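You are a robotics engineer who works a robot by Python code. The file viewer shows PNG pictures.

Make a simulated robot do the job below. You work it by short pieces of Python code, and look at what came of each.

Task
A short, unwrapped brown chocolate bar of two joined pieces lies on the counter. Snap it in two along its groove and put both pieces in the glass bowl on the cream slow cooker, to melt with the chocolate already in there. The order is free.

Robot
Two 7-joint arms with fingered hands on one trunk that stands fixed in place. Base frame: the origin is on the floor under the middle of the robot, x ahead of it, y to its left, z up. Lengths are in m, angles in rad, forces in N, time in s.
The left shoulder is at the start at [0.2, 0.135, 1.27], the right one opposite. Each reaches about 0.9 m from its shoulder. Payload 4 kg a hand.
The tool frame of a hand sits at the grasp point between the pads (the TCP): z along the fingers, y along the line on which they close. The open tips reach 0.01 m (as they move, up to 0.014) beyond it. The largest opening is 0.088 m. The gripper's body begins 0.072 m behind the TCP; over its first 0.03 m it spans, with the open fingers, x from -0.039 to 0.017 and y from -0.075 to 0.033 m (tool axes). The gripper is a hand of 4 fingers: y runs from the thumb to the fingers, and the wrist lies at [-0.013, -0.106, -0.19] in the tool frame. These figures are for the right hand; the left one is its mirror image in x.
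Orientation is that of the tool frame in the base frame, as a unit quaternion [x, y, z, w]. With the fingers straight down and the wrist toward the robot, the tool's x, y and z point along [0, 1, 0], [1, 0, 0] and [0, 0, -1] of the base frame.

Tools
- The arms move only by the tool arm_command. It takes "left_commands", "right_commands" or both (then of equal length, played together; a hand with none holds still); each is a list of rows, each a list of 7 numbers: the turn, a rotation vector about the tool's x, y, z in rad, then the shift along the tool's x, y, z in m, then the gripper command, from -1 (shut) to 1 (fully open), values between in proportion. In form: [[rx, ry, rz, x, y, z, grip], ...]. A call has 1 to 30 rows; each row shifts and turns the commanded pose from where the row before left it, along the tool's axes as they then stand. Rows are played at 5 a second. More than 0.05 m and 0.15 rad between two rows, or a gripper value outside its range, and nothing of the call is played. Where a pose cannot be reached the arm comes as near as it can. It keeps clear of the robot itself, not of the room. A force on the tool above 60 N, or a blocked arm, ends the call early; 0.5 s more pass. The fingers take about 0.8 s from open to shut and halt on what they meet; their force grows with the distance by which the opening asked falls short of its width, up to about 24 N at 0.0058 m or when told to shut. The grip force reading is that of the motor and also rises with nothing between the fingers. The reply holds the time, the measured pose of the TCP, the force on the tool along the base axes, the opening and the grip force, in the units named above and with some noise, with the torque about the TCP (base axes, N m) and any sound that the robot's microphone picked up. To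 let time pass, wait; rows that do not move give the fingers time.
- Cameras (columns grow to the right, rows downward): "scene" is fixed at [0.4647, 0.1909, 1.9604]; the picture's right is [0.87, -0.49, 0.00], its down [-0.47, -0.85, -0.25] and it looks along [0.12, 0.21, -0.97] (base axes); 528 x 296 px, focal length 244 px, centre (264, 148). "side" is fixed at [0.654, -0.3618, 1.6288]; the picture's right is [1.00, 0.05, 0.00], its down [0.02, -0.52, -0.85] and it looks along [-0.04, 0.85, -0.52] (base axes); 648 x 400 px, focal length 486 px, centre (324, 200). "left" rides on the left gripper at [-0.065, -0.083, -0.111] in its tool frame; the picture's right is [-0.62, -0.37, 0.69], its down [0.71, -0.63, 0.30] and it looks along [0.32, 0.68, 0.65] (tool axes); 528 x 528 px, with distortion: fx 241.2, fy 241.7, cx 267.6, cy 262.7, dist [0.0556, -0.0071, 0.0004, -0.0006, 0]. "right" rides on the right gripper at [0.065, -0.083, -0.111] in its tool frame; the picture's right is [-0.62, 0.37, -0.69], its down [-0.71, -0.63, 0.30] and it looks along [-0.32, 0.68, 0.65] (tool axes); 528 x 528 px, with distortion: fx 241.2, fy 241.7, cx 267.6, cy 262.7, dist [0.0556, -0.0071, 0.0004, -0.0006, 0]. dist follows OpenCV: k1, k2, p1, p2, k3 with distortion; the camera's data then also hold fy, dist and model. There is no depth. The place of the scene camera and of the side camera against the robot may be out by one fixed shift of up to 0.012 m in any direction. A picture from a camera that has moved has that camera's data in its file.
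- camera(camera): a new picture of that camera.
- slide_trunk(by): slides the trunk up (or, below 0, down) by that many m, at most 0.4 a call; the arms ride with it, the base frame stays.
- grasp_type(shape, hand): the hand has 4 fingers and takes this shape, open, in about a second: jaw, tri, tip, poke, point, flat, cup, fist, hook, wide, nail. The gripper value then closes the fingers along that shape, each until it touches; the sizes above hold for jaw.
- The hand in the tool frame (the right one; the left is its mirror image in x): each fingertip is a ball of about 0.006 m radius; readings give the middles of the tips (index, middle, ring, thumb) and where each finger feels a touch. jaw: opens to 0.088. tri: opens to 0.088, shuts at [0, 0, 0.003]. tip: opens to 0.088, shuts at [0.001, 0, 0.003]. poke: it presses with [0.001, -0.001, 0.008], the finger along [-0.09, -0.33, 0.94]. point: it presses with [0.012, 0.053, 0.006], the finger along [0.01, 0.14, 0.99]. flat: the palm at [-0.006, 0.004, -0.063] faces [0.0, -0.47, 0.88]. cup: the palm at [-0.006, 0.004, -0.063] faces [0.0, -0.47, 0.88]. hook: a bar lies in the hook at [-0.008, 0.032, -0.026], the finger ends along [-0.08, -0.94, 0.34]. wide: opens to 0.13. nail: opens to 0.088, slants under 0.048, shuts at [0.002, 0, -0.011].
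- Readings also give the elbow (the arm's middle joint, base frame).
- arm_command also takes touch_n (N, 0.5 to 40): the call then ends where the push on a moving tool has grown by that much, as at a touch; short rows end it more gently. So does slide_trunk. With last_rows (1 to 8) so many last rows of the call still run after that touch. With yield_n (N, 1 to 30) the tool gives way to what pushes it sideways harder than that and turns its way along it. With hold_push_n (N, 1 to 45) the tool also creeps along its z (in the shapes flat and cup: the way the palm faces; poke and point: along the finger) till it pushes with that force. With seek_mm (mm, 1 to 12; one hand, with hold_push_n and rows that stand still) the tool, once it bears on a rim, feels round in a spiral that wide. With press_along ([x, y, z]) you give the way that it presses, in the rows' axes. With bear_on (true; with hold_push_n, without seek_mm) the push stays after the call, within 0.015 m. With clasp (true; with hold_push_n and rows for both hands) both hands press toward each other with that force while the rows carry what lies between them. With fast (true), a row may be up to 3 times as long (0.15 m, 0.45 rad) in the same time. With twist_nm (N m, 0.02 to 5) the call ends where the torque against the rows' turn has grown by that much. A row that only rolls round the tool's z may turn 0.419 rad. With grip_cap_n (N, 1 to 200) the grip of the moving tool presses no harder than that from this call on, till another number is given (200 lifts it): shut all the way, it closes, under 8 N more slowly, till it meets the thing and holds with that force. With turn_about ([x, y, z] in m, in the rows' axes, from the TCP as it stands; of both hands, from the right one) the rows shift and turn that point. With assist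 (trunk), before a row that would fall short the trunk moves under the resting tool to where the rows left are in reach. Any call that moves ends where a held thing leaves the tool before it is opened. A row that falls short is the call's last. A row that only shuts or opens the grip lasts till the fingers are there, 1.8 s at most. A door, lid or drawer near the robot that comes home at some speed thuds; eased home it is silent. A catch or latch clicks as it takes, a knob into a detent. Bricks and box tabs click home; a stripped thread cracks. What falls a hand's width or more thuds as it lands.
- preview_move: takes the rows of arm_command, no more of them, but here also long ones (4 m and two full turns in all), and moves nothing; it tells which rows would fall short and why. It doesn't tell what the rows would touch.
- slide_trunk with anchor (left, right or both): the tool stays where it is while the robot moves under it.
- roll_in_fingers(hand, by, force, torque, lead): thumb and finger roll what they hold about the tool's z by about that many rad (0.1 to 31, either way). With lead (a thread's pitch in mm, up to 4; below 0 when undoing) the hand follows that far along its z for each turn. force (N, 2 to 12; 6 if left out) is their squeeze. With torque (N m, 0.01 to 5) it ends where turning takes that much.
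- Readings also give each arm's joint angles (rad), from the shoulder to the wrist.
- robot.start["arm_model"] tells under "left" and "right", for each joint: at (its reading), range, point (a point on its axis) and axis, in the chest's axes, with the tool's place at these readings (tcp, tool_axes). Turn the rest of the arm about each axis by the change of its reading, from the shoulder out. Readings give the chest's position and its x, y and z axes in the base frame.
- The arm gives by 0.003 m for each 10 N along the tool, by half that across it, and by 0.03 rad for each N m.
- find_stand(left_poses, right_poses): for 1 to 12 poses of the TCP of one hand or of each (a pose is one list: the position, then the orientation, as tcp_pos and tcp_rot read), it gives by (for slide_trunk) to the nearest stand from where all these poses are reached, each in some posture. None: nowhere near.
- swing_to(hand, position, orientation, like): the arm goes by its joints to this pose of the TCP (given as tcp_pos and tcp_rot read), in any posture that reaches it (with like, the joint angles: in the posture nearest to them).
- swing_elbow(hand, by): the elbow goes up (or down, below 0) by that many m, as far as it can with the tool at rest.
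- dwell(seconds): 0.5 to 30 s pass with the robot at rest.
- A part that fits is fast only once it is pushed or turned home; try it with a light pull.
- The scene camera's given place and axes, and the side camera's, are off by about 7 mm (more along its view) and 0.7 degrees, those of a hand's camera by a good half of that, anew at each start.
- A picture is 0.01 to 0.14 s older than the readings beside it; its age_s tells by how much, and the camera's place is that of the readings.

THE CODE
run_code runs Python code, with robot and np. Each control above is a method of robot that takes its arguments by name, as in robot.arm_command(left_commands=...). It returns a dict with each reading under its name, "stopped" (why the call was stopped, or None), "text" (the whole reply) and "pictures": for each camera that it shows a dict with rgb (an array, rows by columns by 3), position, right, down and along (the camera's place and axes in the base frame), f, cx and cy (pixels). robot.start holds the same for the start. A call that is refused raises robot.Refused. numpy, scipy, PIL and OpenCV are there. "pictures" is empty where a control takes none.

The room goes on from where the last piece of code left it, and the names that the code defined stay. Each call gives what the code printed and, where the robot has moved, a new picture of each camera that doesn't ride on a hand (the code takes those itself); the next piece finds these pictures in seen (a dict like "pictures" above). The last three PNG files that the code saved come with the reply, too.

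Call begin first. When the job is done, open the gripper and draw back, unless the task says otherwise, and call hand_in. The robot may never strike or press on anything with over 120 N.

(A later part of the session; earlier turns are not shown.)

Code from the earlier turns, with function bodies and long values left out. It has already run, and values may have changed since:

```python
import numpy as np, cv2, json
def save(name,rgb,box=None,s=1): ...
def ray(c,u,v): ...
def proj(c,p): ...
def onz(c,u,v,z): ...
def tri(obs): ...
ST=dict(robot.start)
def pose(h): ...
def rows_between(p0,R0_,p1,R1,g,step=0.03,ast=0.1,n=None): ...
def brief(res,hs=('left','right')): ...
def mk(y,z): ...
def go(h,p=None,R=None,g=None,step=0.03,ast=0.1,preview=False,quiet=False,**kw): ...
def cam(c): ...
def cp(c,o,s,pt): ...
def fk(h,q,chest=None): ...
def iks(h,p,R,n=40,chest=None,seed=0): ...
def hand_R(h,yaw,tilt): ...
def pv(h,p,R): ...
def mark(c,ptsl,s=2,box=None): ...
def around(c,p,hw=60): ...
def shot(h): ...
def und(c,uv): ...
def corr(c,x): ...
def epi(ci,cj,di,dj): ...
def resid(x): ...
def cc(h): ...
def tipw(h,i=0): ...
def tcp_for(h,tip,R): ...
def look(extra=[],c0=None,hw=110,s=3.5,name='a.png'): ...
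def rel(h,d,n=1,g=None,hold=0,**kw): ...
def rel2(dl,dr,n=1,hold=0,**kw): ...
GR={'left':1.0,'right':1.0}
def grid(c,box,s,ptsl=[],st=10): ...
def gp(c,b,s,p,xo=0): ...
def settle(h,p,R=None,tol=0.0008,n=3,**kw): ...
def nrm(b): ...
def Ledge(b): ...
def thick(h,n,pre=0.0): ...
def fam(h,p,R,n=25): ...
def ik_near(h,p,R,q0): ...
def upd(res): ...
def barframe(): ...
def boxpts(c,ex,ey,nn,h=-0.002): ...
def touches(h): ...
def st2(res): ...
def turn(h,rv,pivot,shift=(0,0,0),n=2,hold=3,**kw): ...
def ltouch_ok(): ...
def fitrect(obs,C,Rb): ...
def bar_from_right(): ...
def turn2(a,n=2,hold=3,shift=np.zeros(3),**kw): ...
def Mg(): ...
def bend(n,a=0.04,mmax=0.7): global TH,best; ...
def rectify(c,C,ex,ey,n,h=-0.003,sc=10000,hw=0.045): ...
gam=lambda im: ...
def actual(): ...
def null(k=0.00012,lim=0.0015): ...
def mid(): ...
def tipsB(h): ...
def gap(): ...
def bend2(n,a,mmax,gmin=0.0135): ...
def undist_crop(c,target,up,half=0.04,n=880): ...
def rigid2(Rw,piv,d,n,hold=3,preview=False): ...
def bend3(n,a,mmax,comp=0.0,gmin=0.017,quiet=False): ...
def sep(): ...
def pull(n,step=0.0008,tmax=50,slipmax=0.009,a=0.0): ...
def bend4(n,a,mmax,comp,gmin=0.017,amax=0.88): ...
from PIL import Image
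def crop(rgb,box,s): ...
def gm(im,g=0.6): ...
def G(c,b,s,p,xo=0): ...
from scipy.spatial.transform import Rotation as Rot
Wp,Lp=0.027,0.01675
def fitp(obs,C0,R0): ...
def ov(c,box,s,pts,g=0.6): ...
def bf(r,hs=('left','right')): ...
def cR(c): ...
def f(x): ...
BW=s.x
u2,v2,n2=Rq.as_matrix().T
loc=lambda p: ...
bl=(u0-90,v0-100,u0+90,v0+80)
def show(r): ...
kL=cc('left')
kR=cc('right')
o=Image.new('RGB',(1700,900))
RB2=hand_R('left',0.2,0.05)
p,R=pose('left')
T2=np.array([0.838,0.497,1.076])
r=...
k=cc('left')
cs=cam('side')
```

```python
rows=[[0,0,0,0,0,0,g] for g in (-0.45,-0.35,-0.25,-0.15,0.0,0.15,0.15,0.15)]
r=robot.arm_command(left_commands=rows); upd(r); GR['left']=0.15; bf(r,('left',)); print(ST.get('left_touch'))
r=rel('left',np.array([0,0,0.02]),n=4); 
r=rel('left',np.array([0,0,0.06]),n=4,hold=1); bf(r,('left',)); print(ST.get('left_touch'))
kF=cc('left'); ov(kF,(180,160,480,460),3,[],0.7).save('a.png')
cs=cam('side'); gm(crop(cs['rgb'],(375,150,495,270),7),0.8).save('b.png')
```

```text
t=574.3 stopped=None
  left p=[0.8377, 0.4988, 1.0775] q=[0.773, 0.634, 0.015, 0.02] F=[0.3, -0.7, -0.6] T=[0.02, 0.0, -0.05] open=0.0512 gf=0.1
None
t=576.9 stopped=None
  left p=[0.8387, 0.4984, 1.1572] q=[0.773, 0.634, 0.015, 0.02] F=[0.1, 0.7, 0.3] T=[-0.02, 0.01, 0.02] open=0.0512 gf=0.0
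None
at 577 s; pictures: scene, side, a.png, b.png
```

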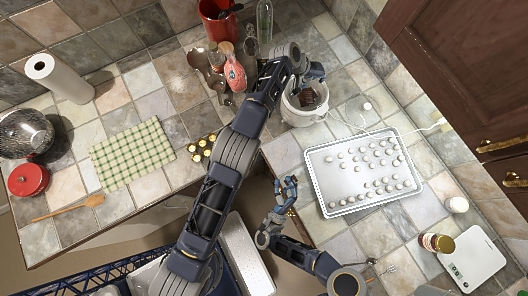

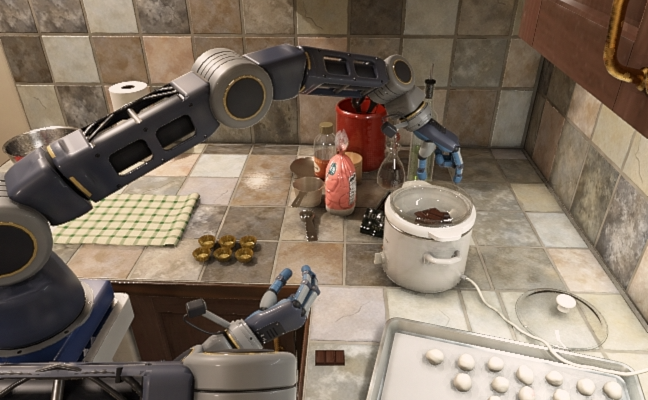

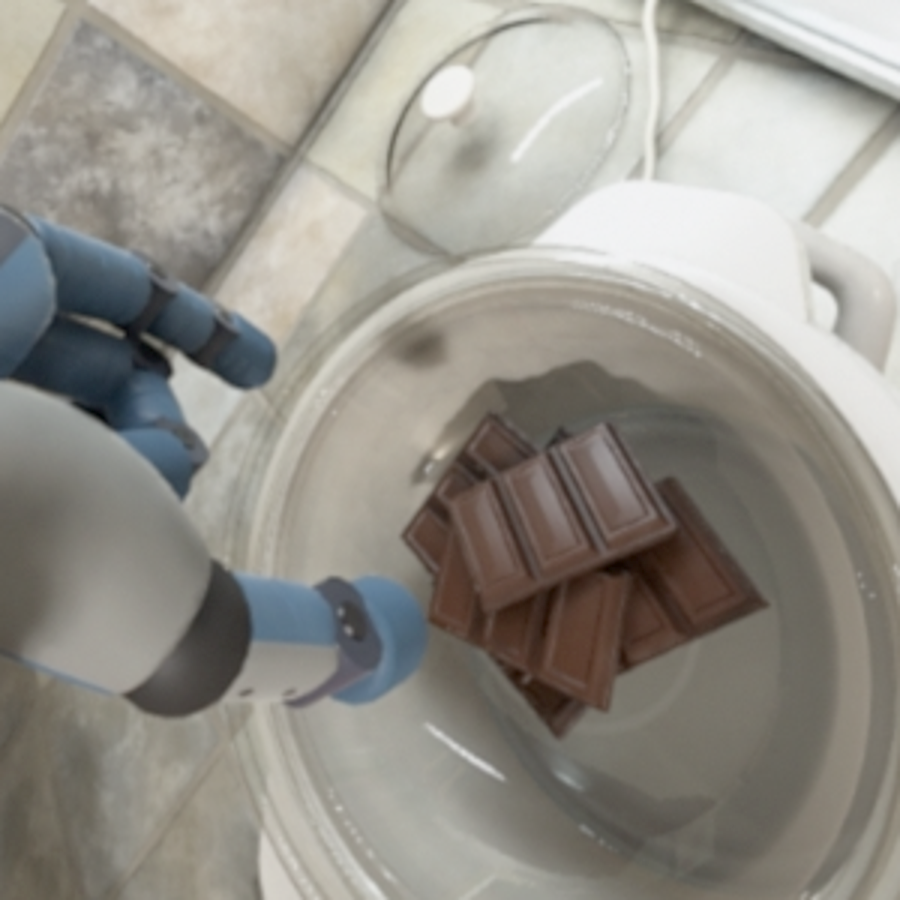

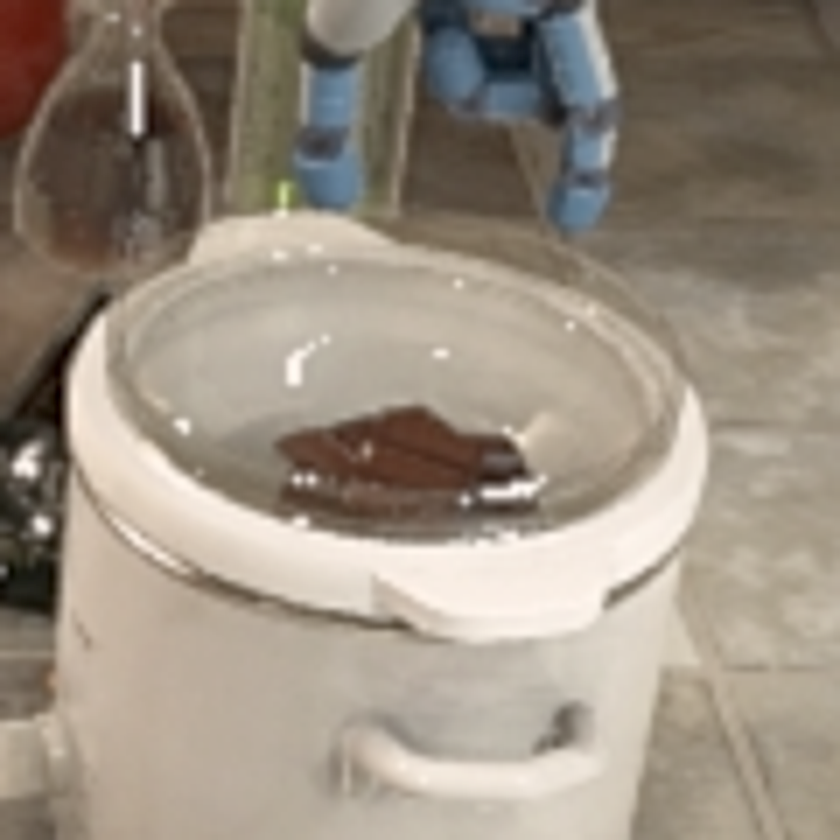

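```python
r=go('left',np.array([0.78,0.53,1.19]),hand_R('left',-0.3,0.05),g=1,step=0.025,ast=0.08); r=rel('left',np.zeros(3),n=1,hold=1)
kG=cc('left'); u0,v0=map(int,proj(kG,np.array([0.832,0.5,1.06]))[:2]); bG=(u0-75,v0-75,u0+75,v0+75); ov(kG,bG,6,[],0.7).save('a.png'); print(bG)
pv('right',np.array([0.50,0.08,1.2]),pose('right')[1])
r=go('right',np.array([0.50,0.10,1.2]),pose('right')[1],g=1,step=0.025)
r=go('left',np.array([0.52,0.42,1.27]),hand_R('left',0,0),step=0.03,ast=0.08)
r=robot.dwell(seconds=2); upd(r); bf(r)
cs=cam('side'); cc_=cam('scene')
o=Image.new('RGB',(1600,1000))
o.paste(crop(P_['side']['rgb'] if 'P_' in globals() else robot.start['pictures']['side']['rgb'],(248,50,648,400),2),(0,0)); o.paste(crop(cs['rgb'],(248,50,648,400),2),(800,0))
o=o.crop((0,0,1600,700)); o.save('b.png')
o=Image.new('RGB',(1680,888)); o.paste(crop(robot.start['pictures']['scene']['rgb'],(180,0,460,296),3),(0,0)); o.paste(crop(cc_['rgb'],(180,0,460,296),3),(840,0)); o.save('c.png')
```

```text
t=578.9 stopped=None
  left p=[0.7802, 0.5304, 1.1903] q=[0.595, 0.803, 0.022, 0.016] F=[0.3, 1.0, 0.1] T=[0.0, -0.03, 0.02] open=0.0809 gf=0.1
(306, 206, 456, 356)
right 6 right hand would fall short: row 5, 6 (row 5: joint 4 at its end (1 is at the shoulder); short by 0.017 m and 0.0 rad; the last pose is in reach with the trunk moved by -0.35 m; with assist the robot looks for a place from which the rows are in reach)
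right fingertips at the last pose, as now bent (base frame): [[0.512, 0.077, 1.211], [0.517, 0.079, 1.198], [0.489, 0.039, 1.169], [0.484, 0.086, 1.196]]
t=582.0 stopped=None
  right p=[0.5171, 0.1325, 1.1796] q=[0.443, 0.45, 0.666, -0.396] F=[0.3, -0.2, 0.9] T=[-0.02, -0.02, -0.01] open=0.082 gf=0.0
t=584.5 stopped=None
  left p=[0.5174, 0.4187, 1.2694] q=[0.706, 0.708, 0.002, 0.0] F=[0.0, -0.8, -0.9] T=[0.0, -0.01, 0.02] open=0.0809 gf=0.0
t=586.5 stopped=None
  left p=[0.5174, 0.4186, 1.2694] q=[0.706, 0.708, 0.0, 0.0] F=[0.3, 1.0, 0.1] T=[0.01, -0.01, 0.01] open=0.0809 gf=0.1
  right p=[0.5171, 0.1322, 1.1797] q=[0.442, 0.45, 0.667, -0.397] F=[-0.7, -0.2, 0.6] T=[0.05, -0.01, 0.05] open=0.082 gf=0.0
at 587 s; pictures: scene, side, a.png, b.png, c.png
```

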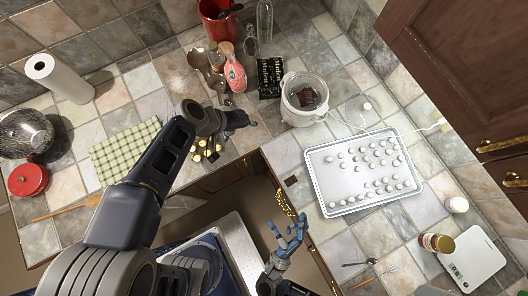

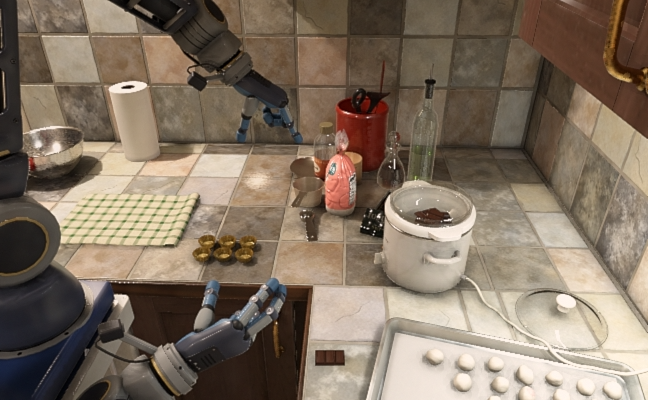

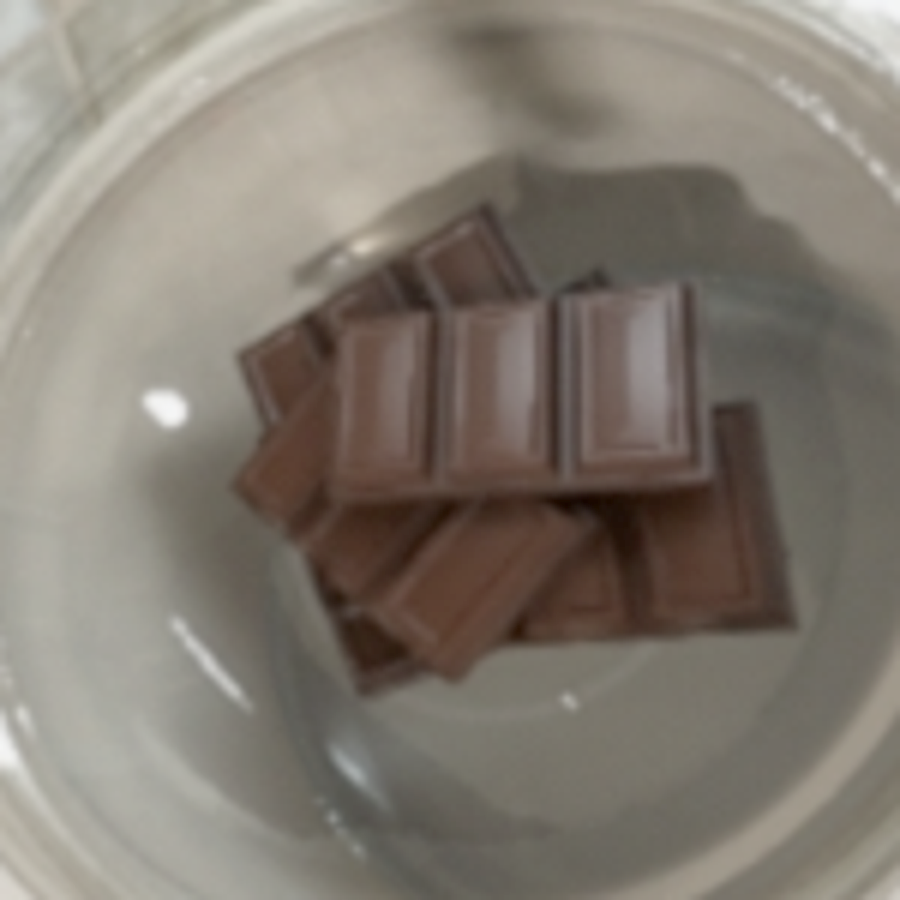

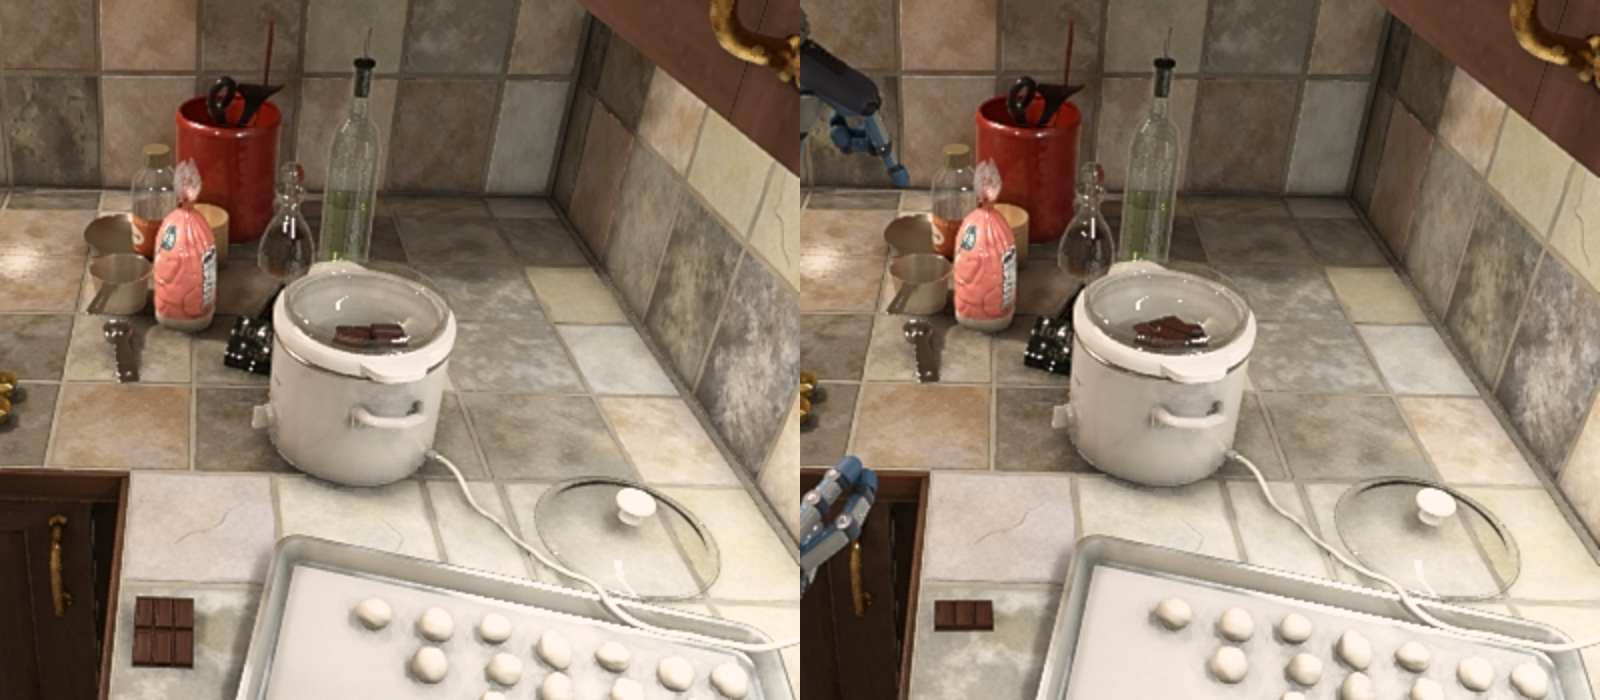

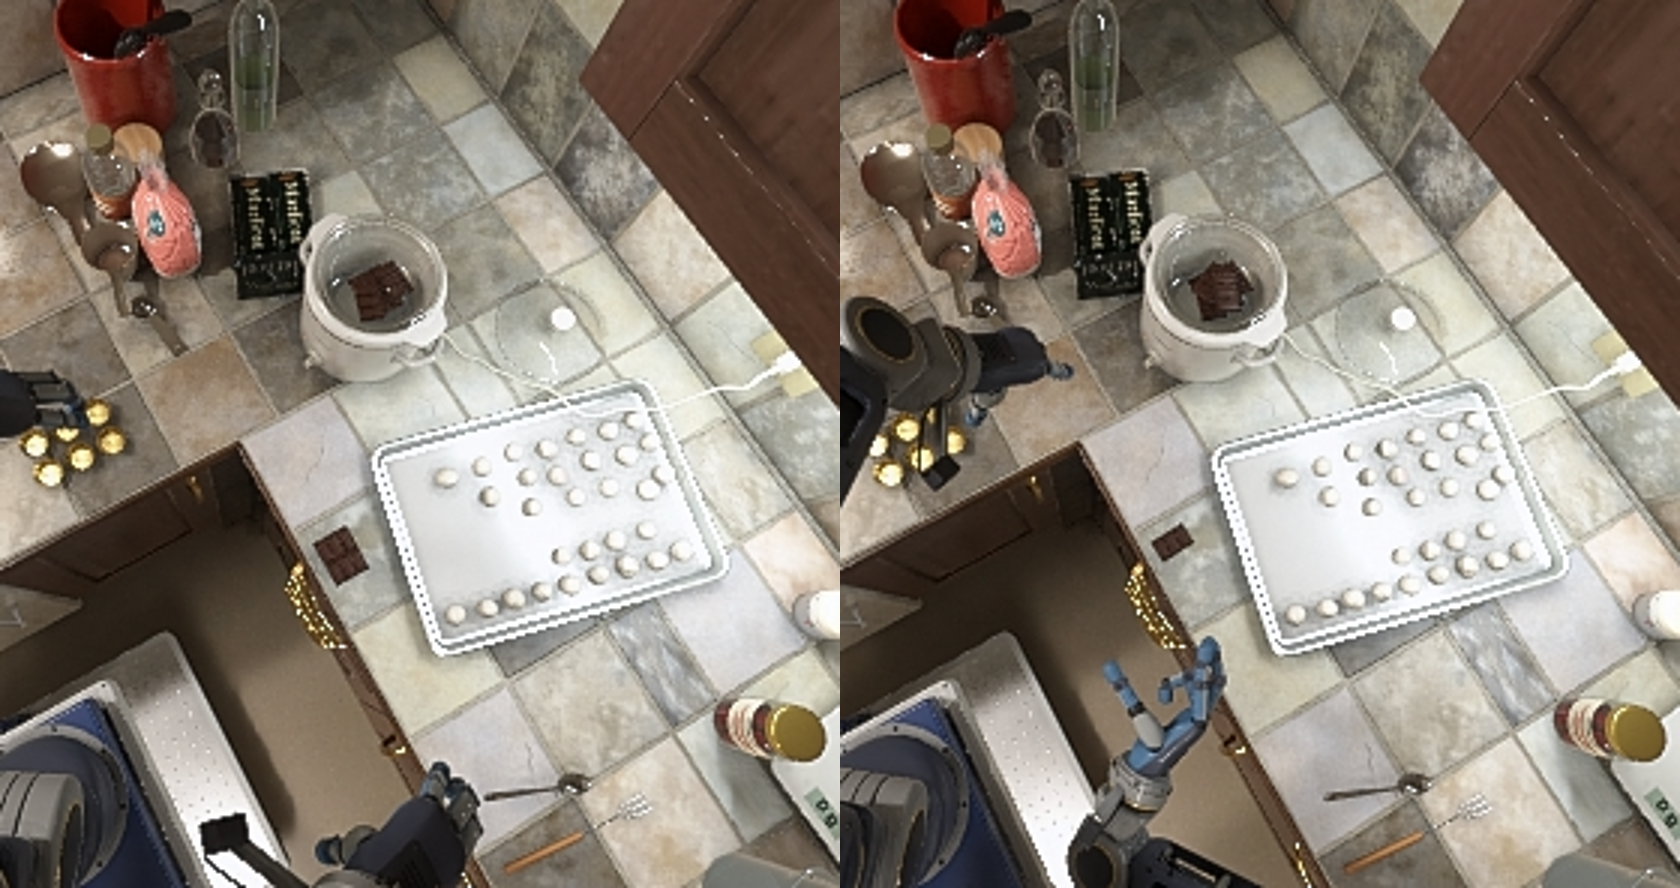

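```python
for a,b in [((607,424),(697,283)),((678,530),(716,485)),((487,612),(330,503)),((448,505),(338,322)),((606,711),(460,683)),((430,620),(233,487))]:
    t=tri([G(kF,(180,160),3,a),G(kG,bG,6,b)]); print(t, 'r from bowl centre',round(float(np.linalg.norm(t[0][:2]-BW[:2])),3))
print('rim z',BW[2],'rim r',BW[3], ST['stops so far'])
```

```text
(array([0.8571, 0.4607, 1.0269]), [0.0001, 0.0001]) r from bowl centre 0.055
(array([0.8184, 0.4721, 1.0403]), [0.0004, 0.0004]) r from bowl centre 0.038
(array([0.8454, 0.5303, 1.0357]), [0.0004, 0.0004]) r from bowl centre 0.027
(array([0.846 , 0.4994, 1.0898]), [0.0004, 0.0004]) r from bowl centre 0.019
(array([0.8039, 0.5204, 1.0412]), [0.0001, 0.0001]) r from bowl centre 0.028
(array([0.8618, 0.5506, 1.0282]), [0.0003, 0.0003]) r from bowl centre 0.053
rim z 1.0918220260605331 rim r 0.08829665362616494 1
at 587 s; pictures: none, as the robot has not moved
```

```python
print('baseline',np.linalg.norm(np.array(kF['position'])-np.array(kG['position'])))
M=[(-Wp,-Lp,0),(-Wp,Lp,-0.003),(Wp,Lp,-0.003),(Wp,-Lp,0)]
prs=[((607,424),(697,283)),((678,530),(716,485)),((487,612),(330,503)),((448,505),(338,322))]
obs=[(m,G(kF,(180,160),3,a)) for m,(a,b) in zip(M,prs)]+[(m,G(kG,bG,6,b)) for m,(a,b) in zip(M,prs)]
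Cz,Rz,e=fitp(obs,np.array([0.835,0.49,1.065]),Rot.from_rotvec([0,0,1.3])); print(Cz,Rz.as_matrix().T,np.round(e,1))
print(np.round([Cz+Rz.apply([a*Wp,b*Lp,0.003]) for a in(-1,1) for b in(-1,1)],4))
```

```text
baseline 0.04257554406264178
[0.8393 0.4894 1.0578] [[ 0.3569  0.9199  0.1625]
 [-0.9279  0.3289  0.1757]
 [ 0.1082 -0.2135  0.9709]] [ 0.8 -0.1 -0.1  0.7  0.1  0.4 -0.8  0.  -0.3 -0.1 -0.2 -0.8  0.9 -0.8
  0.1  0.5]
[[0.8456 0.4584 1.0534]
 [0.8145 0.4694 1.0592]
 [0.8648 0.5081 1.0621]
 [0.8337 0.5191 1.068 ]]
at 587 s; pictures: none, as the robot has not moved
```

Request:
hand_in()

```text
Handed in.
```

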